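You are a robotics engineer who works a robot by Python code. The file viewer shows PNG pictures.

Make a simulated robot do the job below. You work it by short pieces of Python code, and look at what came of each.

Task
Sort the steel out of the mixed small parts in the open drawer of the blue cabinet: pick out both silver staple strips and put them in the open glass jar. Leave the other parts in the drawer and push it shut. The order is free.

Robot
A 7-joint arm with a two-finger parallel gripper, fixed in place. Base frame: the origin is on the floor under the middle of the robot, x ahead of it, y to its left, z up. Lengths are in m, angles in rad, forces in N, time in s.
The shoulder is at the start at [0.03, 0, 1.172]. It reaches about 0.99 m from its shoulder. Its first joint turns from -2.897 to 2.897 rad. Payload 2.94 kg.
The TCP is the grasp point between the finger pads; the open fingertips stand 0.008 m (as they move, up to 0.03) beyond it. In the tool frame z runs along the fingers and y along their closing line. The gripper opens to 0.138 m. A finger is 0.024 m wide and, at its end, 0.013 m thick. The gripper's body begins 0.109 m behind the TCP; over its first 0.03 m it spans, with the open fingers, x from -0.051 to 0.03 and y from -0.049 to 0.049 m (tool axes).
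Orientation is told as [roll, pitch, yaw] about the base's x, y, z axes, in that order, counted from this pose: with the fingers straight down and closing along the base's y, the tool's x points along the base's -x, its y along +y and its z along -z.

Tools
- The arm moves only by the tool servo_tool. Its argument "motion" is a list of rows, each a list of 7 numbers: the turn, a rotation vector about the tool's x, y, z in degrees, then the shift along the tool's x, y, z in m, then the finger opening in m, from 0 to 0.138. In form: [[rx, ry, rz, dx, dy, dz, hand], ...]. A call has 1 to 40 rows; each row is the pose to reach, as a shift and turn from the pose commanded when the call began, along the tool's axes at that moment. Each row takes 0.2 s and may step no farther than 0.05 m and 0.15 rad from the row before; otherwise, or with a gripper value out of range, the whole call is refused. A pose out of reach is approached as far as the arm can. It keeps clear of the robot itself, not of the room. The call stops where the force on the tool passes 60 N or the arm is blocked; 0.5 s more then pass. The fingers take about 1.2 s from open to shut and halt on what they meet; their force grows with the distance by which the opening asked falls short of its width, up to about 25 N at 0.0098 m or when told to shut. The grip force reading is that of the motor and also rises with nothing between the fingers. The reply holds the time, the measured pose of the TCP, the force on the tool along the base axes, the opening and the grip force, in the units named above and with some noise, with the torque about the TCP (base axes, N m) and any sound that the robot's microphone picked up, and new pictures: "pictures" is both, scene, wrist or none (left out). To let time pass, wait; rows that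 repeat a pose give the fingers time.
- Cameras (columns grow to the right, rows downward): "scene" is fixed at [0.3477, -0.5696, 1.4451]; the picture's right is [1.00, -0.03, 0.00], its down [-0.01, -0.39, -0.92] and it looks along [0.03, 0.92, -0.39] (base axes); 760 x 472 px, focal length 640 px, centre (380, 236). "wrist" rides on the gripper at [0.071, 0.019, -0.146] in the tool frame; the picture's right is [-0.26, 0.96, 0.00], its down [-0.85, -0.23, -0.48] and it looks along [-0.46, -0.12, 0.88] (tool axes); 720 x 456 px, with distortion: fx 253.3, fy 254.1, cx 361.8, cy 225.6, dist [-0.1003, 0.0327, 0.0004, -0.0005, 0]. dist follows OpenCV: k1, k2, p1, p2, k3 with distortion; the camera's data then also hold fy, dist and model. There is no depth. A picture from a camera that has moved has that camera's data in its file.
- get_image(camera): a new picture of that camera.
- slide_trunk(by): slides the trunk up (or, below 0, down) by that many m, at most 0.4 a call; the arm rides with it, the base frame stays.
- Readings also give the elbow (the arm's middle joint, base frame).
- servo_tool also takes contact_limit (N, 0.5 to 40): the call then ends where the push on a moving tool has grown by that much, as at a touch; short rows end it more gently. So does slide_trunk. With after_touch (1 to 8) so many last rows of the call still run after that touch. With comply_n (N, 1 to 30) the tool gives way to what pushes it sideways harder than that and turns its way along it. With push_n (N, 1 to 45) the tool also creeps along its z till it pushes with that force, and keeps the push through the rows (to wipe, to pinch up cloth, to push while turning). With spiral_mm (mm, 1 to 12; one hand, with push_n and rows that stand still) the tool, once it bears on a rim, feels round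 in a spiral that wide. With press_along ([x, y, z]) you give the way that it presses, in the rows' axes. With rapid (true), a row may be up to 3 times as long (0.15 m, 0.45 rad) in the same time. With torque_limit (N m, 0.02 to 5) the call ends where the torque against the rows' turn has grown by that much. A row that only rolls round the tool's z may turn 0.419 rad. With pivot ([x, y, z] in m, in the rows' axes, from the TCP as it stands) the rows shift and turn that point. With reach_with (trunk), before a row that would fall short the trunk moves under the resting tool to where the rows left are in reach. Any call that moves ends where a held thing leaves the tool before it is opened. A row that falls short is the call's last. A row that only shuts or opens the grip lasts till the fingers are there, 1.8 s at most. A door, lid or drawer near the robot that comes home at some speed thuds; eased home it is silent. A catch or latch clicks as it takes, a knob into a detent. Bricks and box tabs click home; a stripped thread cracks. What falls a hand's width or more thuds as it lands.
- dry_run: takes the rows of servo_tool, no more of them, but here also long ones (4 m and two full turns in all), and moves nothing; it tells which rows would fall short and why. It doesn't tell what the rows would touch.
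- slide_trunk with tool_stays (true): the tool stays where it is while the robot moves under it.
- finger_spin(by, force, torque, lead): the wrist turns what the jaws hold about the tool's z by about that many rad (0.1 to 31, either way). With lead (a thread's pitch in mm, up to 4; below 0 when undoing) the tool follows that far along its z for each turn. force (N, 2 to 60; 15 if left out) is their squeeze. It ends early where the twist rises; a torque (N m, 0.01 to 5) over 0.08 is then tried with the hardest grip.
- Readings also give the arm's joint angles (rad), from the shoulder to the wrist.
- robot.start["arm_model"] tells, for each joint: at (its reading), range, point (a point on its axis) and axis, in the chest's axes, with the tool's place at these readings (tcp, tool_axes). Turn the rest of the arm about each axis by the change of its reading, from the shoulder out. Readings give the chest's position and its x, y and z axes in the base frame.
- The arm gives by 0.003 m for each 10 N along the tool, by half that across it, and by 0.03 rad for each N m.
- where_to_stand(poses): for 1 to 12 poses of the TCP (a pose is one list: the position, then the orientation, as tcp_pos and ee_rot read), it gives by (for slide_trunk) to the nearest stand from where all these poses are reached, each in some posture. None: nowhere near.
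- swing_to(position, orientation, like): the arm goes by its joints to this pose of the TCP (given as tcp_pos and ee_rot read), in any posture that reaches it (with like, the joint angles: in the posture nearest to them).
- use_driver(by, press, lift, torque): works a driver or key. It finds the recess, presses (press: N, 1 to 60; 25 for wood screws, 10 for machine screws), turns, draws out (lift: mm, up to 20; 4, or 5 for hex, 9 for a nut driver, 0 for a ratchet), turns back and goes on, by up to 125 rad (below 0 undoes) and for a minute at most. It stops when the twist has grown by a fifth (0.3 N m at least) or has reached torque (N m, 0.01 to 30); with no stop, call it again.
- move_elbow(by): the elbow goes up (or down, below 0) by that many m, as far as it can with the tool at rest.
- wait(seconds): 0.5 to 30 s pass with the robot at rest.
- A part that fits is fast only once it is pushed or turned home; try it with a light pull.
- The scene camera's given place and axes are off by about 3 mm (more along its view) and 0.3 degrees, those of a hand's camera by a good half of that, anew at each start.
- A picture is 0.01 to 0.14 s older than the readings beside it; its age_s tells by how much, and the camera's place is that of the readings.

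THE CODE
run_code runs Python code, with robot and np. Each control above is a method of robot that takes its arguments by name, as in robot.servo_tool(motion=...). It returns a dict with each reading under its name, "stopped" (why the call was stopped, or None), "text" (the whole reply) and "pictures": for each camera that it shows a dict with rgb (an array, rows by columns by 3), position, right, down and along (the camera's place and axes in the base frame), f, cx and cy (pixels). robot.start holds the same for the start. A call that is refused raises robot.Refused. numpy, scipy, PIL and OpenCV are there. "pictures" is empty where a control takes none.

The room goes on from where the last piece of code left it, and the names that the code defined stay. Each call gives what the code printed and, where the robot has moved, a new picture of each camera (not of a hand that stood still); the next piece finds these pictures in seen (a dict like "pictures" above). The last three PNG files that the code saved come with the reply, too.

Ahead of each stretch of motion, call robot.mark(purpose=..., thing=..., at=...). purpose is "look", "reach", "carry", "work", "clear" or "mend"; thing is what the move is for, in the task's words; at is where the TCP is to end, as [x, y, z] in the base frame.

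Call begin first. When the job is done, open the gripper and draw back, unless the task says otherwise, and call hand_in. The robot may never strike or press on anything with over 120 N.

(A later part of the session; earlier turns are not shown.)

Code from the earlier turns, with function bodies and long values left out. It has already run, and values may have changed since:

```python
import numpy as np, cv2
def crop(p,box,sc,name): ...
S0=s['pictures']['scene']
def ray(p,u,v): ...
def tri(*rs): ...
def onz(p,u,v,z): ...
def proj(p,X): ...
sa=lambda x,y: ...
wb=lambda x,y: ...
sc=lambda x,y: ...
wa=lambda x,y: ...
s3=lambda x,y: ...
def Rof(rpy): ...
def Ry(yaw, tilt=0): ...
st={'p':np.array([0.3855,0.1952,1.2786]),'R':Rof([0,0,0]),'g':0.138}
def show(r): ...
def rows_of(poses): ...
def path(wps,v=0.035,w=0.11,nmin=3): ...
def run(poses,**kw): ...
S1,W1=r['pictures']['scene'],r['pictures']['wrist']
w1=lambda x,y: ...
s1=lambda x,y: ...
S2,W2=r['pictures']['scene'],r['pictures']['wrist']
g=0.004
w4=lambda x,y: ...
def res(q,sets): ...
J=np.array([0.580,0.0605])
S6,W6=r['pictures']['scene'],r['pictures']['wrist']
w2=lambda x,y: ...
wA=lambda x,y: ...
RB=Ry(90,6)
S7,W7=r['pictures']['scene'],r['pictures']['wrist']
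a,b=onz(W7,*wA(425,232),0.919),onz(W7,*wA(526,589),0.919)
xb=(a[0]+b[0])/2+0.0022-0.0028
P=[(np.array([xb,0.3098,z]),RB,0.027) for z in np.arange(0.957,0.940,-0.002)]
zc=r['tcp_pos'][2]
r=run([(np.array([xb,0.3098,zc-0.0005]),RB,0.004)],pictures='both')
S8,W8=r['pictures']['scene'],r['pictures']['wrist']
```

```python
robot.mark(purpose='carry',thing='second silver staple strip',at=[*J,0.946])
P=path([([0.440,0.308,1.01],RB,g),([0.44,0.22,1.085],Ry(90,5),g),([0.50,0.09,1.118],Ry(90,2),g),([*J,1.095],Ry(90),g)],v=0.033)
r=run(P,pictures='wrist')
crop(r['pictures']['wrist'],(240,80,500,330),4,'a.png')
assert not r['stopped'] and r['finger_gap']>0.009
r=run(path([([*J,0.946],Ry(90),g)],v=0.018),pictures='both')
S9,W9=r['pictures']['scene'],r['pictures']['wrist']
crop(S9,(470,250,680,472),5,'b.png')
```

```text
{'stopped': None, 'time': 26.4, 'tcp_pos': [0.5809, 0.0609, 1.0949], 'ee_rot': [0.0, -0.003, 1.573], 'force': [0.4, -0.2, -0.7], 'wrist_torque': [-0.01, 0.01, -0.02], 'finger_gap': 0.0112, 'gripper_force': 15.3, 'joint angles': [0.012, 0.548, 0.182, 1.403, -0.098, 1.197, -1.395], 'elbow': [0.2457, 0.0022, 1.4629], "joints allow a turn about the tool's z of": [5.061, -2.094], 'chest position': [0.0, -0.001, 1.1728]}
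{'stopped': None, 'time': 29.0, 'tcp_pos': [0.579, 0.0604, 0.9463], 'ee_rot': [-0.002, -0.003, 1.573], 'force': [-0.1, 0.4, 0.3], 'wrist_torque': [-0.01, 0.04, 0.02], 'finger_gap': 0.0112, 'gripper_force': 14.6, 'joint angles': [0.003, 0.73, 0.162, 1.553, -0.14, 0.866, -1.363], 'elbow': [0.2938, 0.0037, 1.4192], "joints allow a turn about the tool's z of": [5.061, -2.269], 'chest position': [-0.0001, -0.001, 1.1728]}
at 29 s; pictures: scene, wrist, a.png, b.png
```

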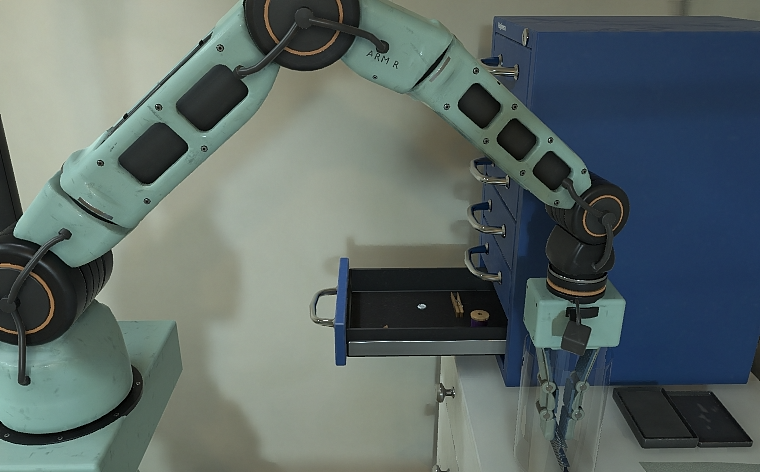

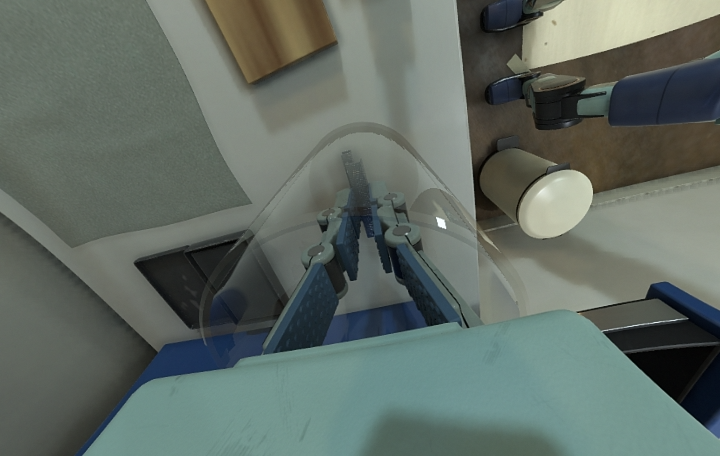

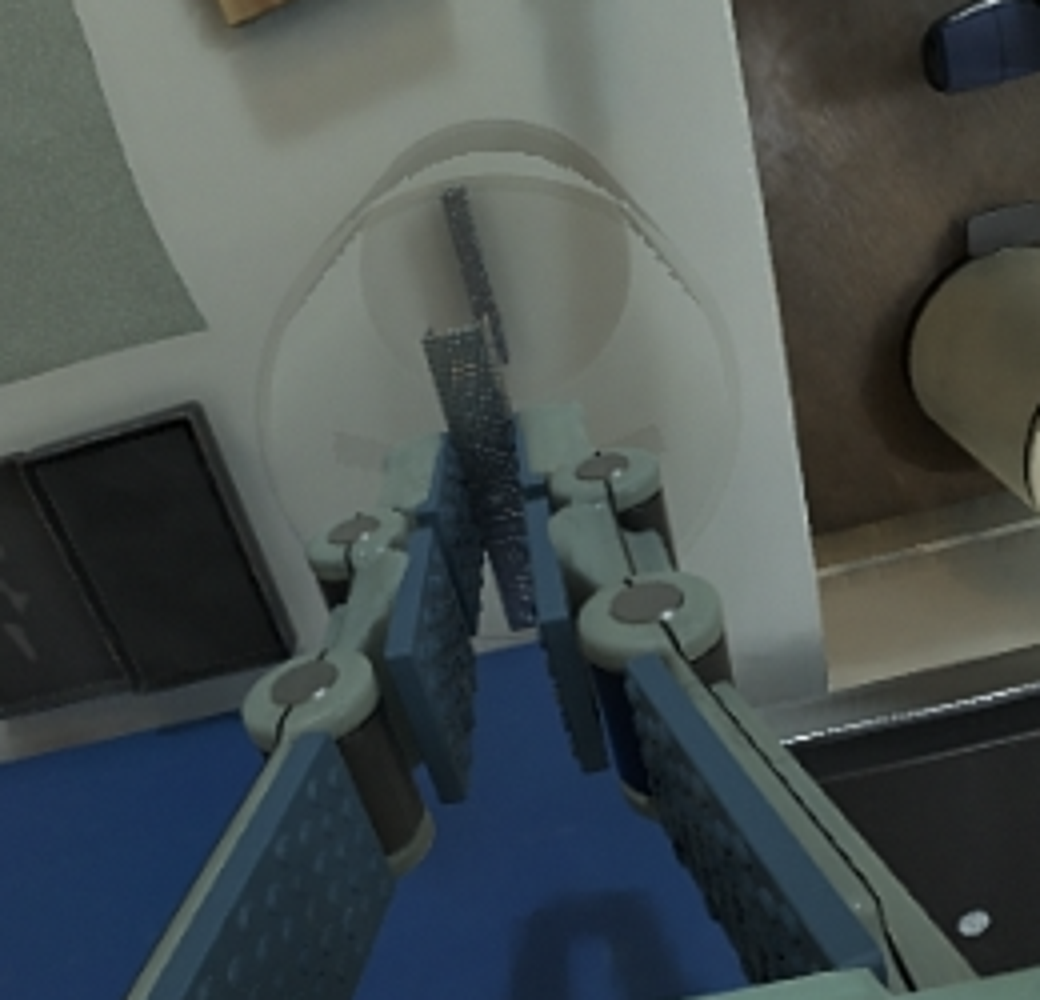

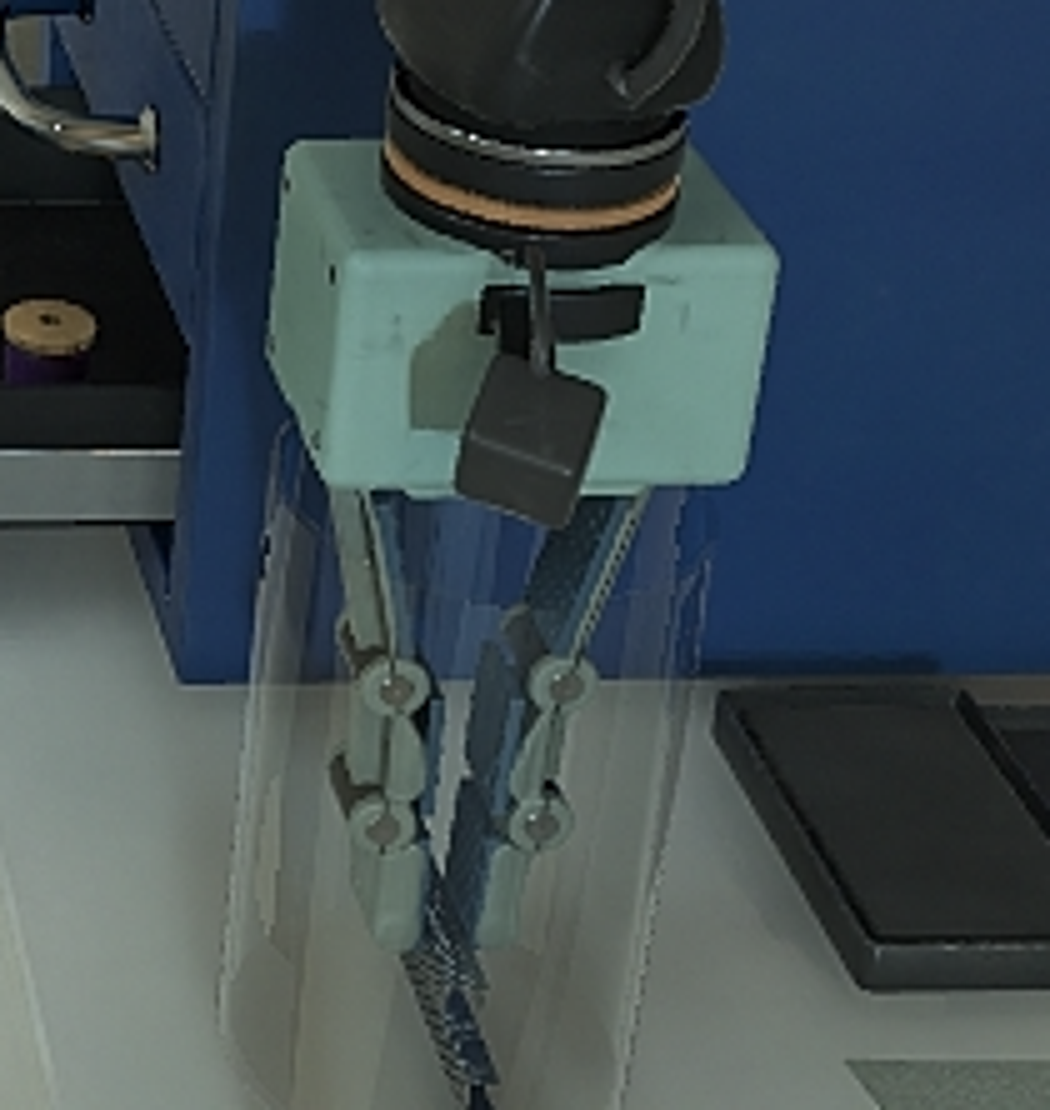

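```python
robot.mark(purpose='clear',thing='second silver staple strip',at=[*J,1.10])
P=[(st['p'].copy(),Ry(90),0.027)]
st['g']=0.027
P+=path([([*J,1.10],Ry(90),0.027)],v=0.028)
r=run(P,pictures='both')
crop(r['pictures']['wrist'],(280,90,450,260),6,'a.png')
RP=Ry(90,30)
P=path([([0.46,0.085,1.115],Ry(90,5),0.015),([0.255,0.255,1.04],Ry(90,24),0.0),([0.207,0.345,0.965],RP,0.0),([0.215,0.35,0.94],RP,0.0)],v=0.035)
print(len(P),robot.dry_run(motion=rows_of(P+[(np.array([x,0.35,0.94]),RP,0) for x in(0.3,0.4,0.5)]))['text'])
```

```text
{'stopped': None, 'time': 31.7, 'tcp_pos': [0.5789, 0.0612, 1.0995], 'ee_rot': [-0.002, -0.003, 1.573], 'force': [-0.8, 0.1, -0.2], 'wrist_torque': [0.0, 0.04, 0.03], 'finger_gap': 0.0273, 'gripper_force': 0.1, 'joint angles': [0.023, 0.543, 0.199, 1.4, -0.106, 1.208, -1.388], 'elbow': [0.2473, 0.0011, 1.4644], "joints allow a turn about the tool's z of": [5.061, -2.094], 'chest position': [-0.0001, -0.001, 1.1728]}
18 would fall short: row 14, 15, 16, 17, 18, 19, 20, 21 (row 14: the arm would meet the robot's body; short by 0.039 m and 0.035 rad; another posture of the arm reaches the last pose; with reach_with the robot looks for a place from which the rows are in reach)
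at 32 s; pictures: scene, wrist, a.png
```

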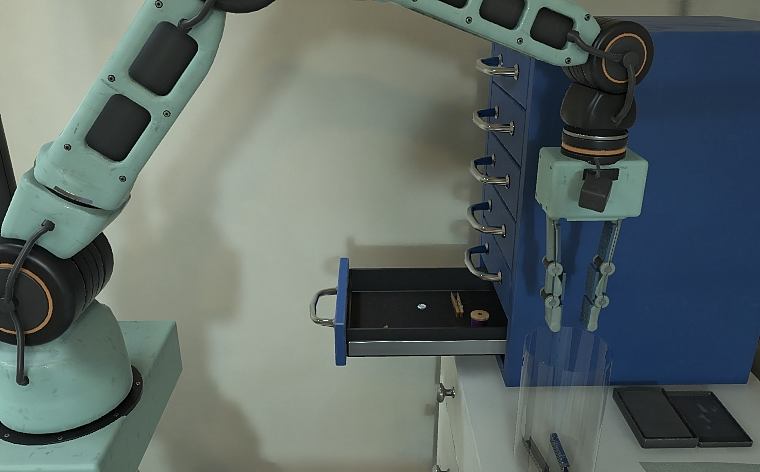

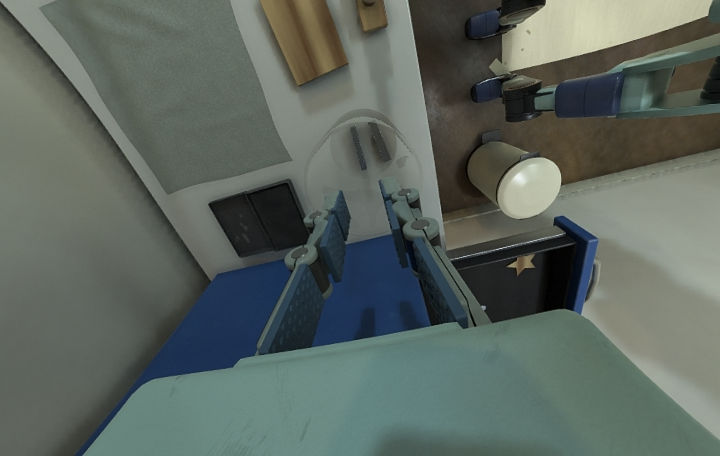

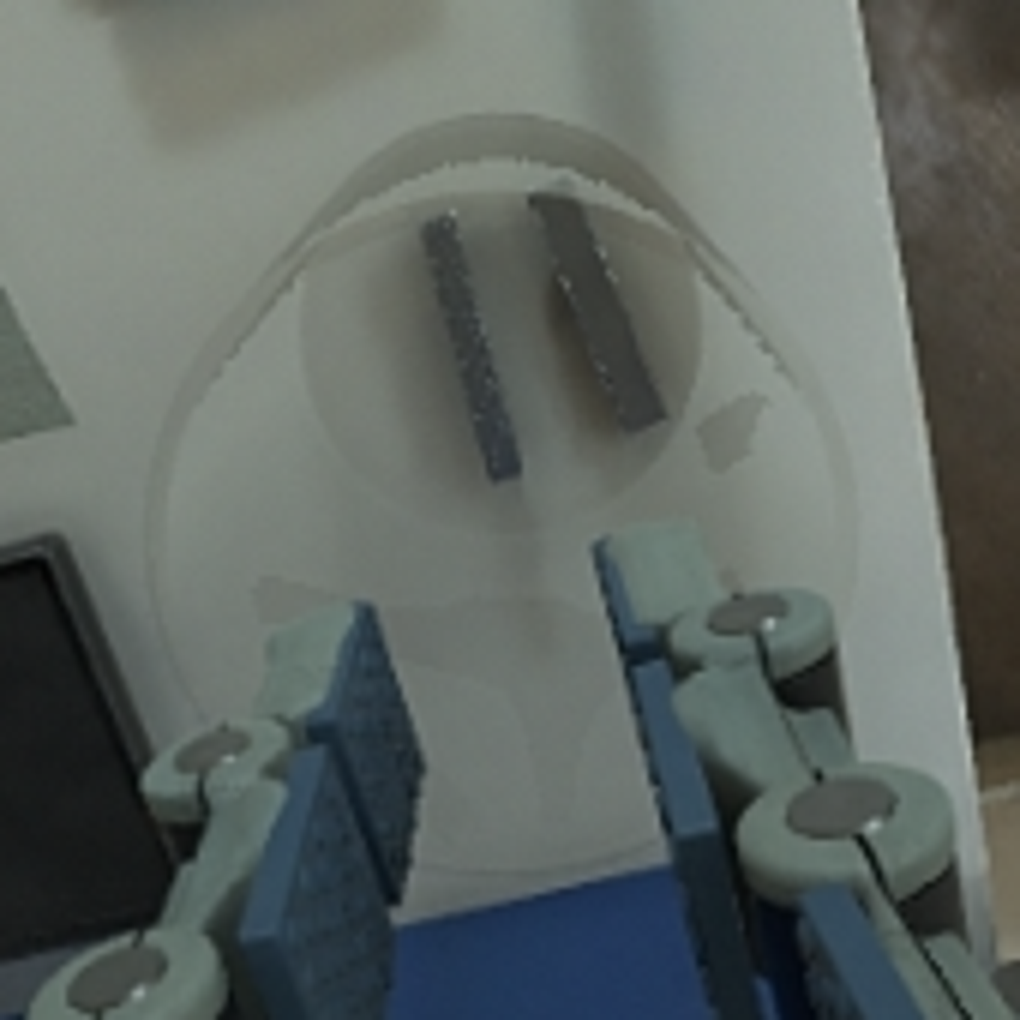

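```python
HZ=0.938
def push_pose(hx,t,y=0.35):
    a=np.radians(t);z=np.array([np.sin(a),0,-np.cos(a)]);n=np.array([np.cos(a),0,np.sin(a)])
    return (np.array([hx,y,HZ])-0.014*z-0.0185*n,Ry(90,t),0.0)
for t0 in(0,8,15,22):
    p0=push_pose(0.24,t0)
    P=path([([0.46,0.10,1.11],Ry(90,0),0.015),([0.27,0.29,1.05],Ry(90,t0*0.5),0.0),(p0[0]+[-0.002,-0.003,0.04],p0[1],0.0),p0],v=0.035)
    Q=[push_pose(h,np.interp(h,[0.28,0.48],[t0,30])) for h in np.linspace(0.26,0.52,10)]
    print(t0,len(P),robot.dry_run(motion=rows_of(P+Q))['text'])
```

```text
0 18 every row is in reach
8 18 every row is in reach
15 18 every row is in reach
22 18 every row is in reach
at 32 s; pictures: scene, wrist
```

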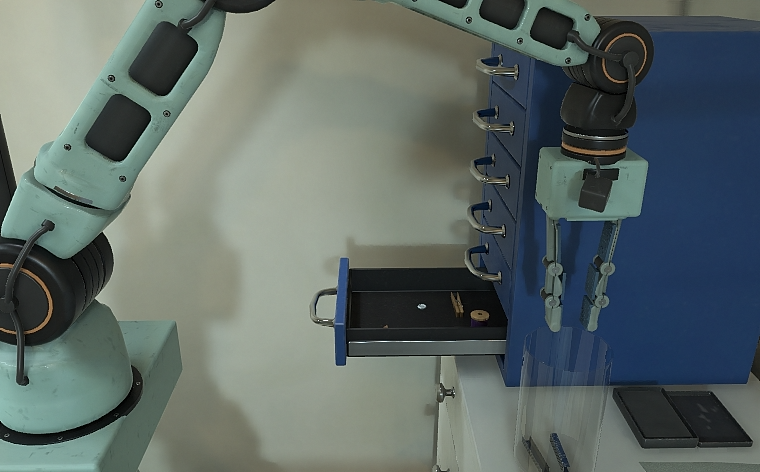

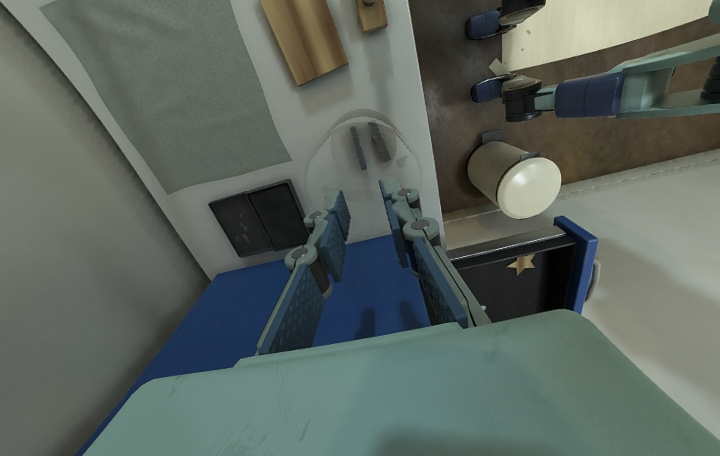

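```python
t0=12;p0=push_pose(0.238,t0)
robot.mark(purpose='reach',thing='open drawer of the blue cabinet',at=[float(x) for x in p0[0]])
P=path([([0.46,0.10,1.11],Ry(90,0),0.015),([0.27,0.29,1.055],Ry(90,t0*0.5),0.0),(p0[0]+[0,-0.003,0.05],p0[1],0.0),p0],v=0.033)
t=robot.dry_run(motion=rows_of(P))['text'];print(t);assert 'every row' in t
r=run(P,pictures='both')
S10,W10=r['pictures']['scene'],r['pictures']['wrist']
crop(S10,(230,240,380,380),7,'a.png');crop(W10,(220,60,480,320),4,'b.png')
```

```text
every row is in reach
{'stopped': None, 'time': 36.0, 'tcp_pos': [0.2169, 0.351, 0.947], 'ee_rot': [-0.204, -0.004, 1.567], 'force': [0.0, -1.0, 0.7], 'wrist_torque': [0.03, 0.01, 0.01], 'finger_gap': 0.0001, 'gripper_force': 18.8, 'joint angles': [-0.81, 0.408, 0.454, 2.224, -0.702, 0.59, 0.258], 'elbow': [0.1371, 0.1355, 1.4858], "joints allow a turn about the tool's z of": [3.665, -3.665], 'chest position': [-0.0001, -0.001, 1.1728]}
at 36 s; pictures: scene, wrist, a.png, b.png
```

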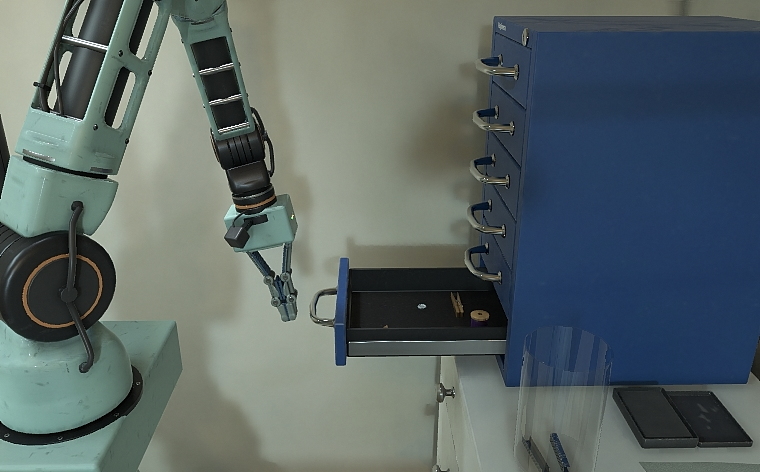

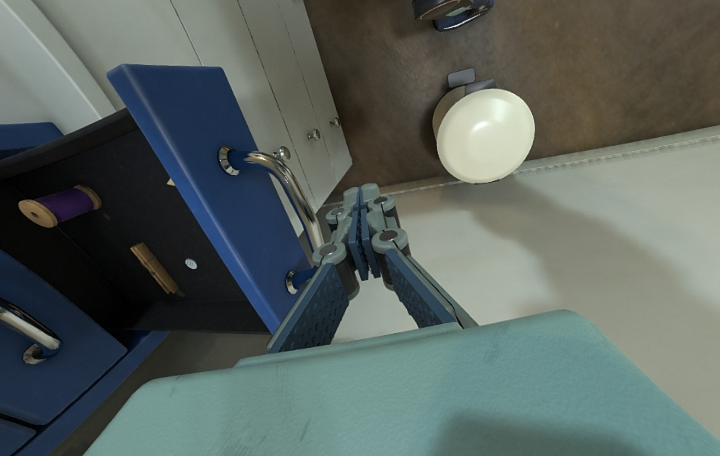

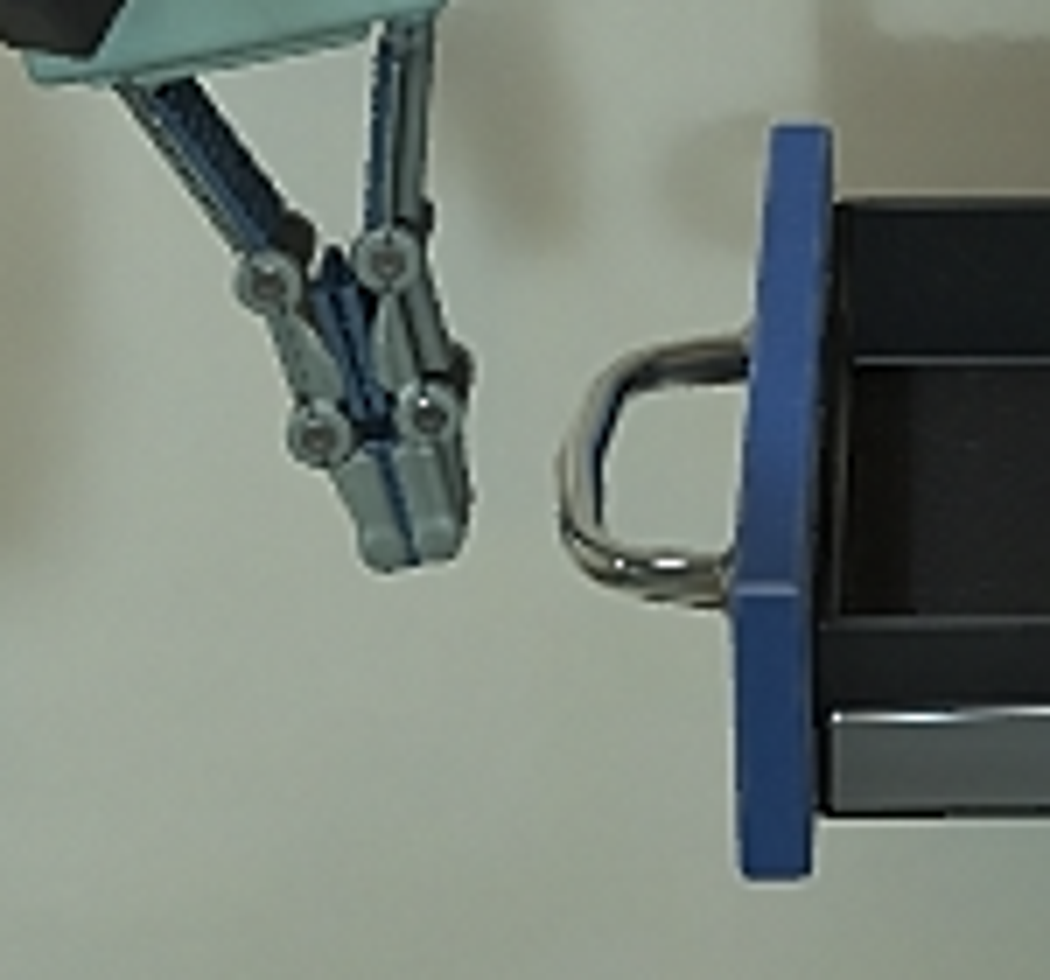

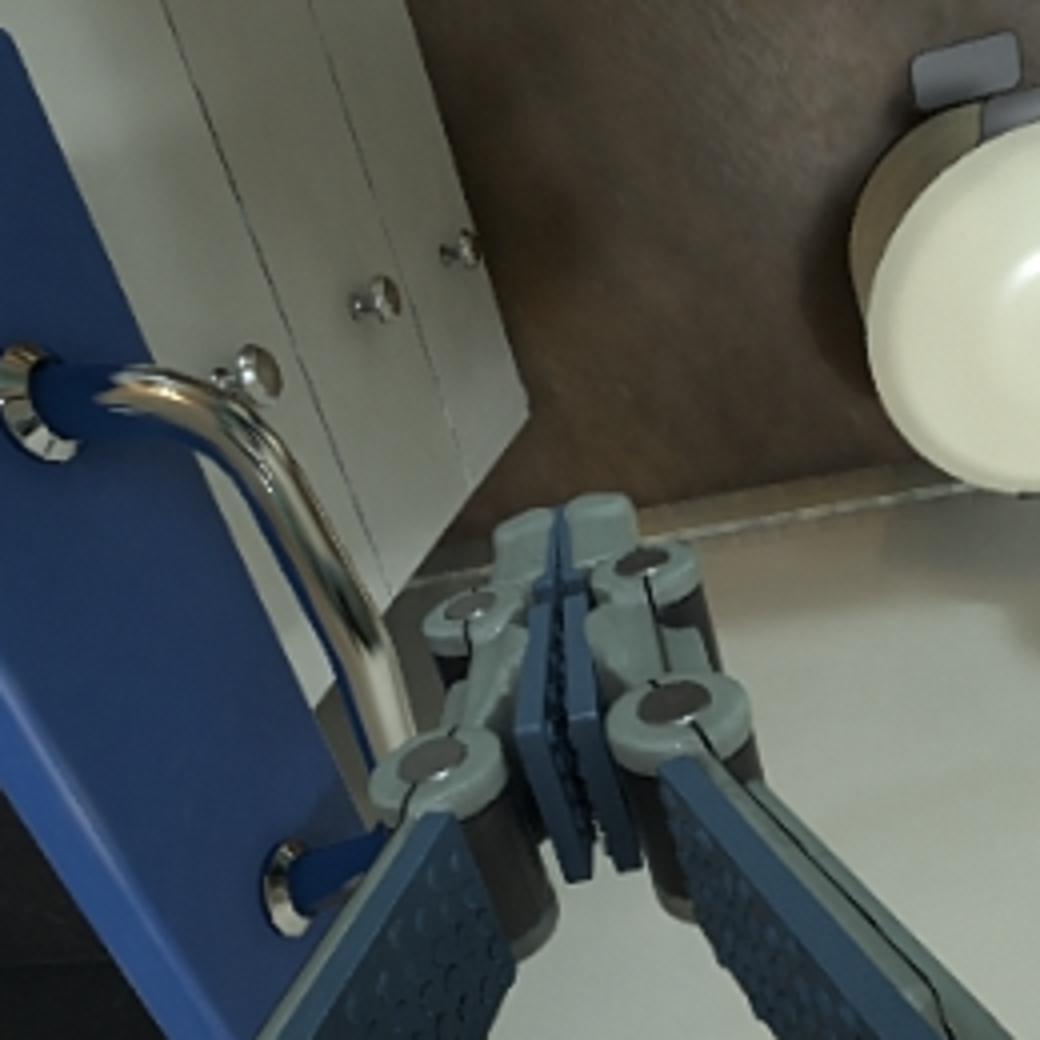

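```python
robot.mark(purpose='work',thing='open drawer of the blue cabinet',at=[float(x) for x in push_pose(0.512,30)[0]])
steps=np.array([6,7,7,7,8,10,12]+[14]*12+[12,9,6])/1000
hs=0.238+np.cumsum(steps);print(hs[-1])
Q=[push_pose(h,np.interp(h,[0.28,0.46],[t0,30])) for h in hs]
t=robot.dry_run(motion=rows_of(Q))['text'];print(t);assert 'every row' in t
r=run(Q,pictures='both')
S11,W11=r['pictures']['scene'],r['pictures']['wrist']
crop(S11,(370,190,550,390),5,'a.png')
```

```text
0.4900000000000001
every row is in reach
{'stopped': None, 'time': 40.9, 'tcp_pos': [0.4654, 0.3512, 0.94], 'ee_rot': [-0.523, 0.002, 1.573], 'force': [-2.7, 0.2, -1.2], 'wrist_torque': [-0.02, -0.01, 0.03], 'finger_gap': 0.0001, 'gripper_force': 17.9, 'joint angles': [-0.77, 0.621, 0.115, 1.925, -1.133, 0.504, 0.274], 'elbow': [0.1983, 0.168, 1.448], "joints allow a turn about the tool's z of": [4.712, -3.316], 'chest position': [-0.0003, -0.001, 1.1728]}
at 41 s; pictures: scene, wrist, a.png
```

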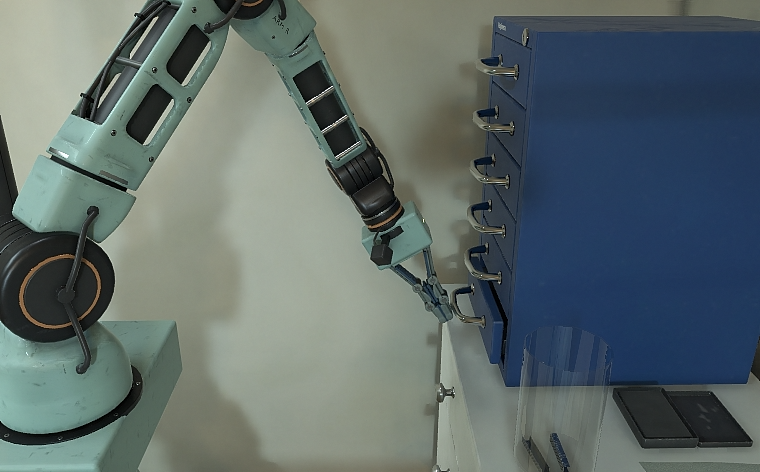

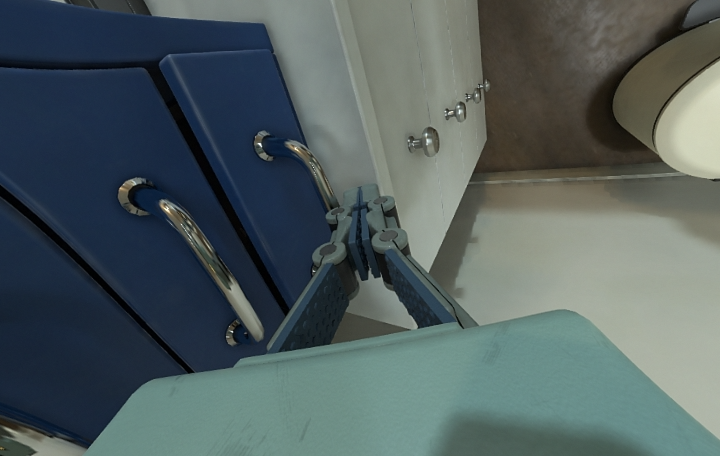

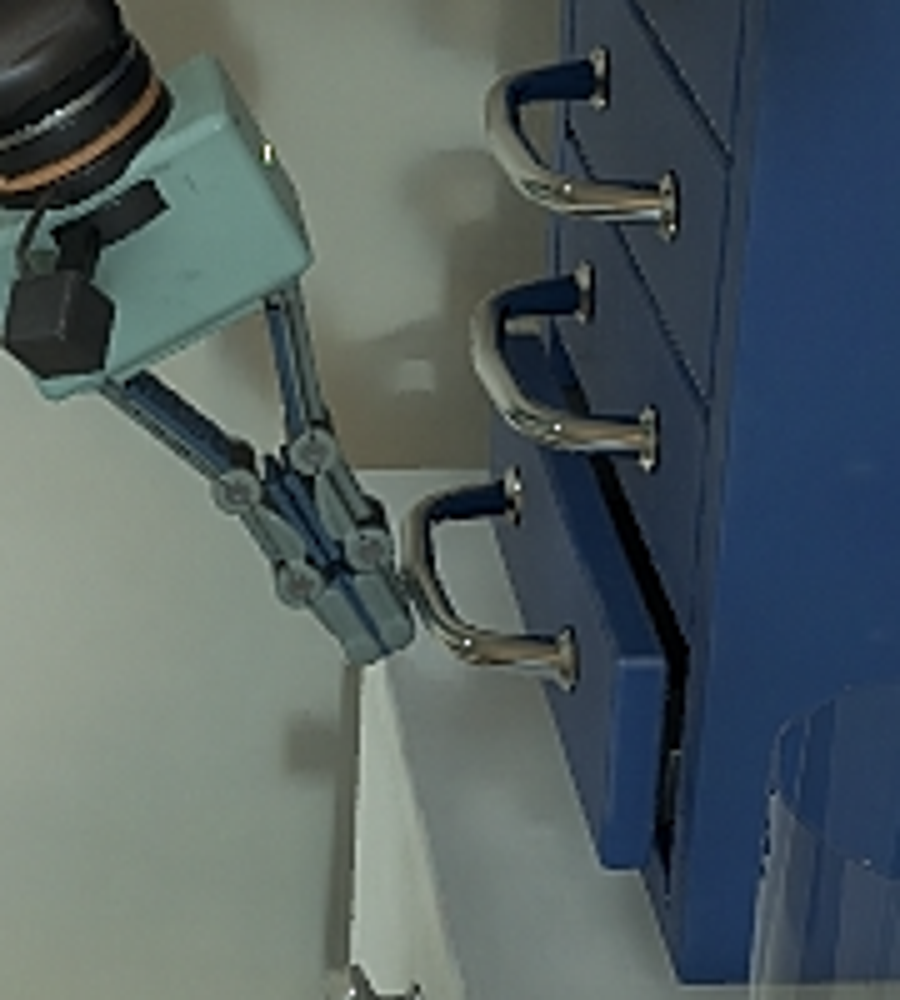

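```python
Q=[push_pose(h,30) for h in np.arange(0.493,0.524,0.0025)]
r=run(Q,contact_limit=10,pictures='both')
S12,W12=r['pictures']['scene'],r['pictures']['wrist']
crop(S12,(370,190,550,390),5,'a.png')
```

```text
time: 43.6
tcp_pos: [0.4851, 0.3512, 0.9412]
ee_rot: [-0.523, 0.002, 1.573]
force: [-2.5, -0.8, -0.5]
wrist_torque: [0.0, 0.04, -0.02]
finger_gap: 0.0001
gripper_force: 18.6
joint angles: [-0.733, 0.646, 0.124, 1.876, -1.108, 0.506, 0.209]
elbow: [0.2088, 0.1652, 1.4411]
joints allow a turn about the tool's z of: [4.712, -3.316]
trunk travel left (down, up): [-0.393, 0.061]
chest position: [-0.0004, -0.001, 1.1728]
chest axes: [[1.0, 0.0, 0.0003], [0.0, 1.0, 0.0], [-0.0003, 0.0, 1.0]]
heard: click
stopped in row 11: the force on the tool changed by as much as was asked; the commanded pose now lies on the row's line, as far along as the tool got
at 44 s; pictures: scene, wrist, a.png
```

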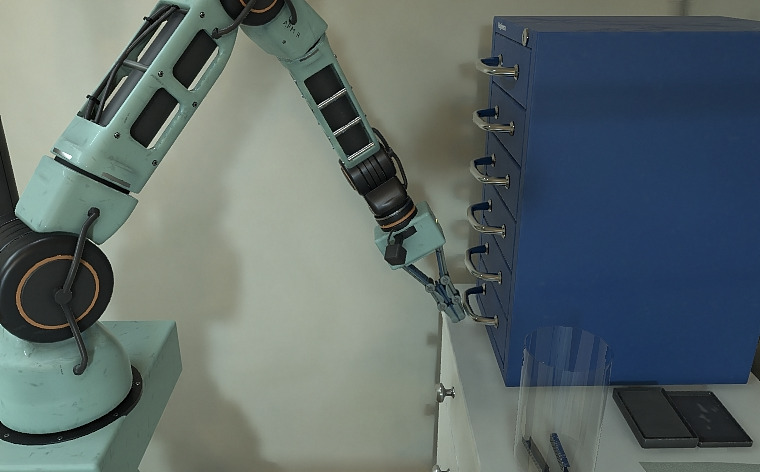

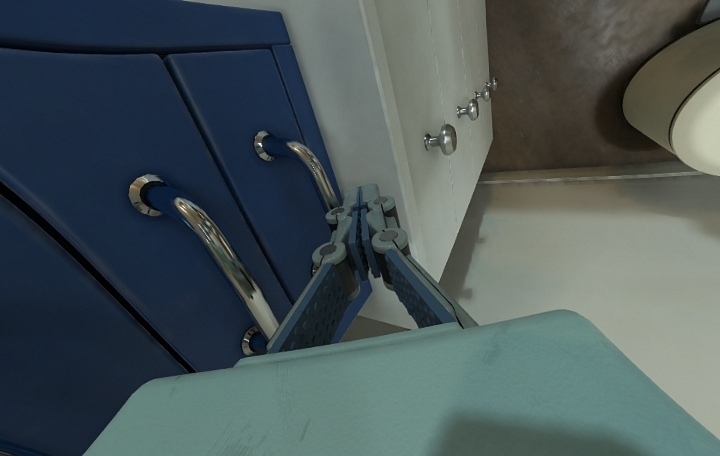

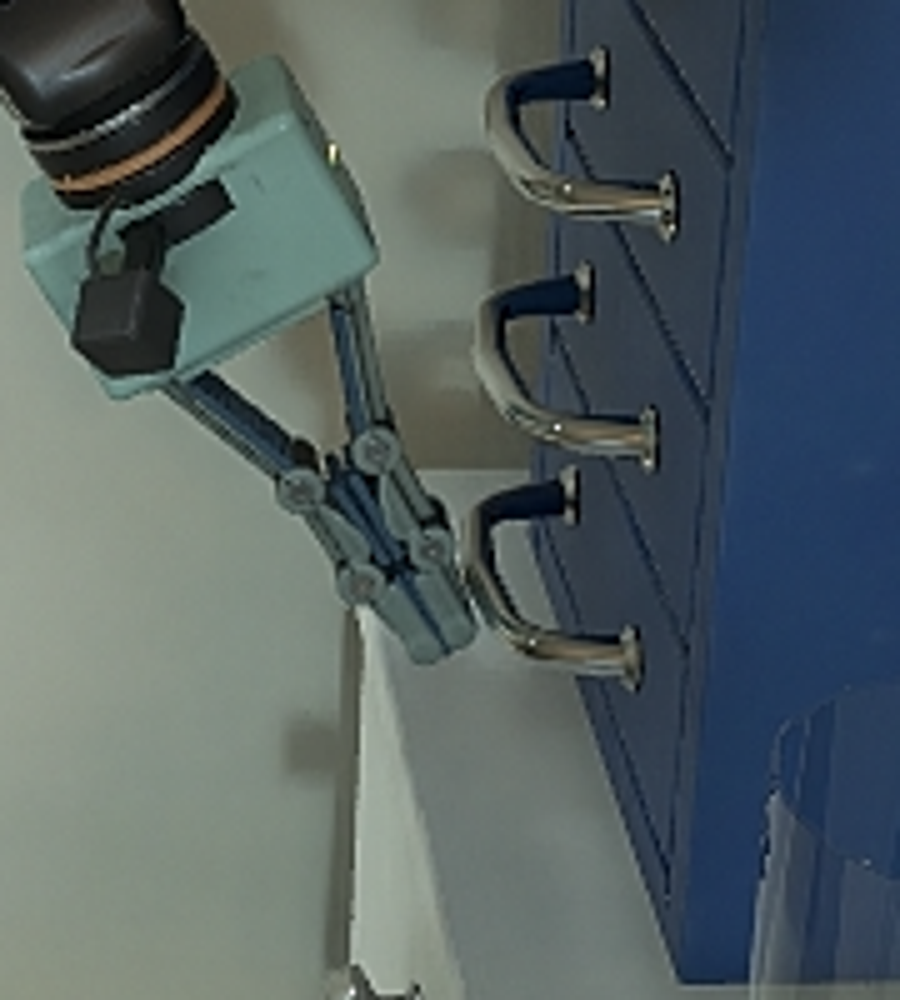

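```python
robot.mark(purpose='clear',thing='drawer of the blue cabinet',at=[0.35,0.34,1.06])
st['R']=Ry(90,30)
r=run(path([([0.43,0.35,0.965],Ry(90,27),0.015),([0.35,0.34,1.06],Ry(90,12),0.138)],v=0.022),pictures='both')
S13=r['pictures']['scene']
crop(S13,(430,200,680,472),4,'a.png')
```

```text
{'stopped': None, 'time': 46.3, 'tcp_pos': [0.3526, 0.3402, 1.0599], 'ee_rot': [-0.208, -0.002, 1.572], 'force': [-0.1, -0.2, -0.8], 'wrist_torque': [0.04, 0.01, 0.03], 'finger_gap': 0.1382, 'gripper_force': 0.1, 'joint angles': [-0.48, 0.309, 0.499, 1.941, -0.426, 0.85, -0.349], 'elbow': [0.1461, 0.0784, 1.5065], "joints allow a turn about the tool's z of": [3.665, -3.142], 'chest position': [0.0, -0.001, 1.1728]}
at 46 s; pictures: scene, wrist, a.png
```

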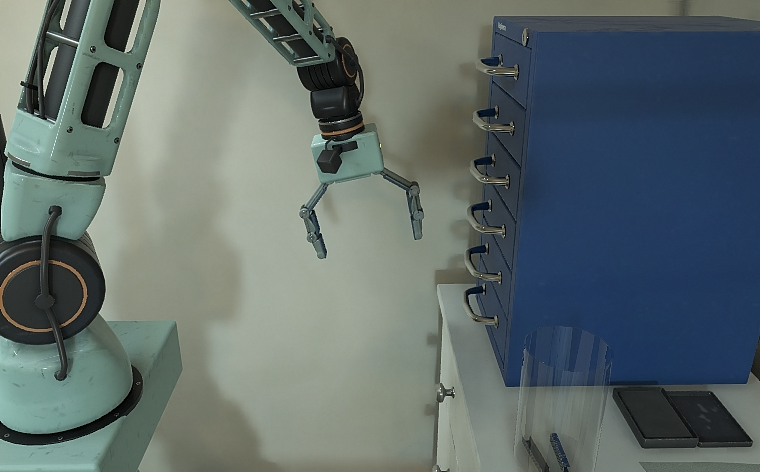

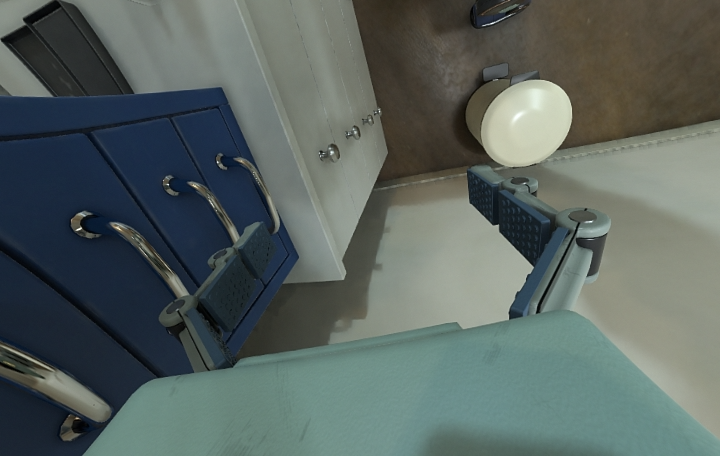

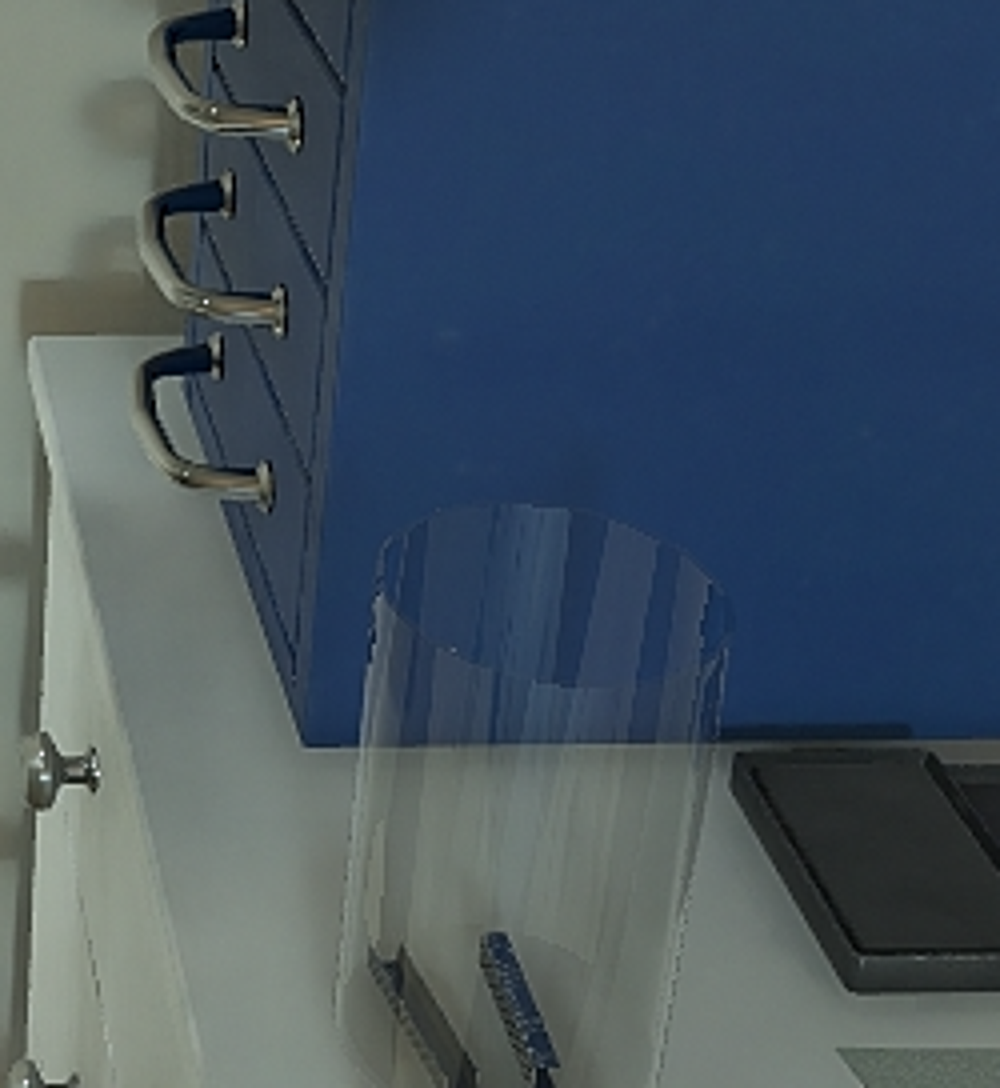

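Request:
hand_in()

```text
Handed in.
```

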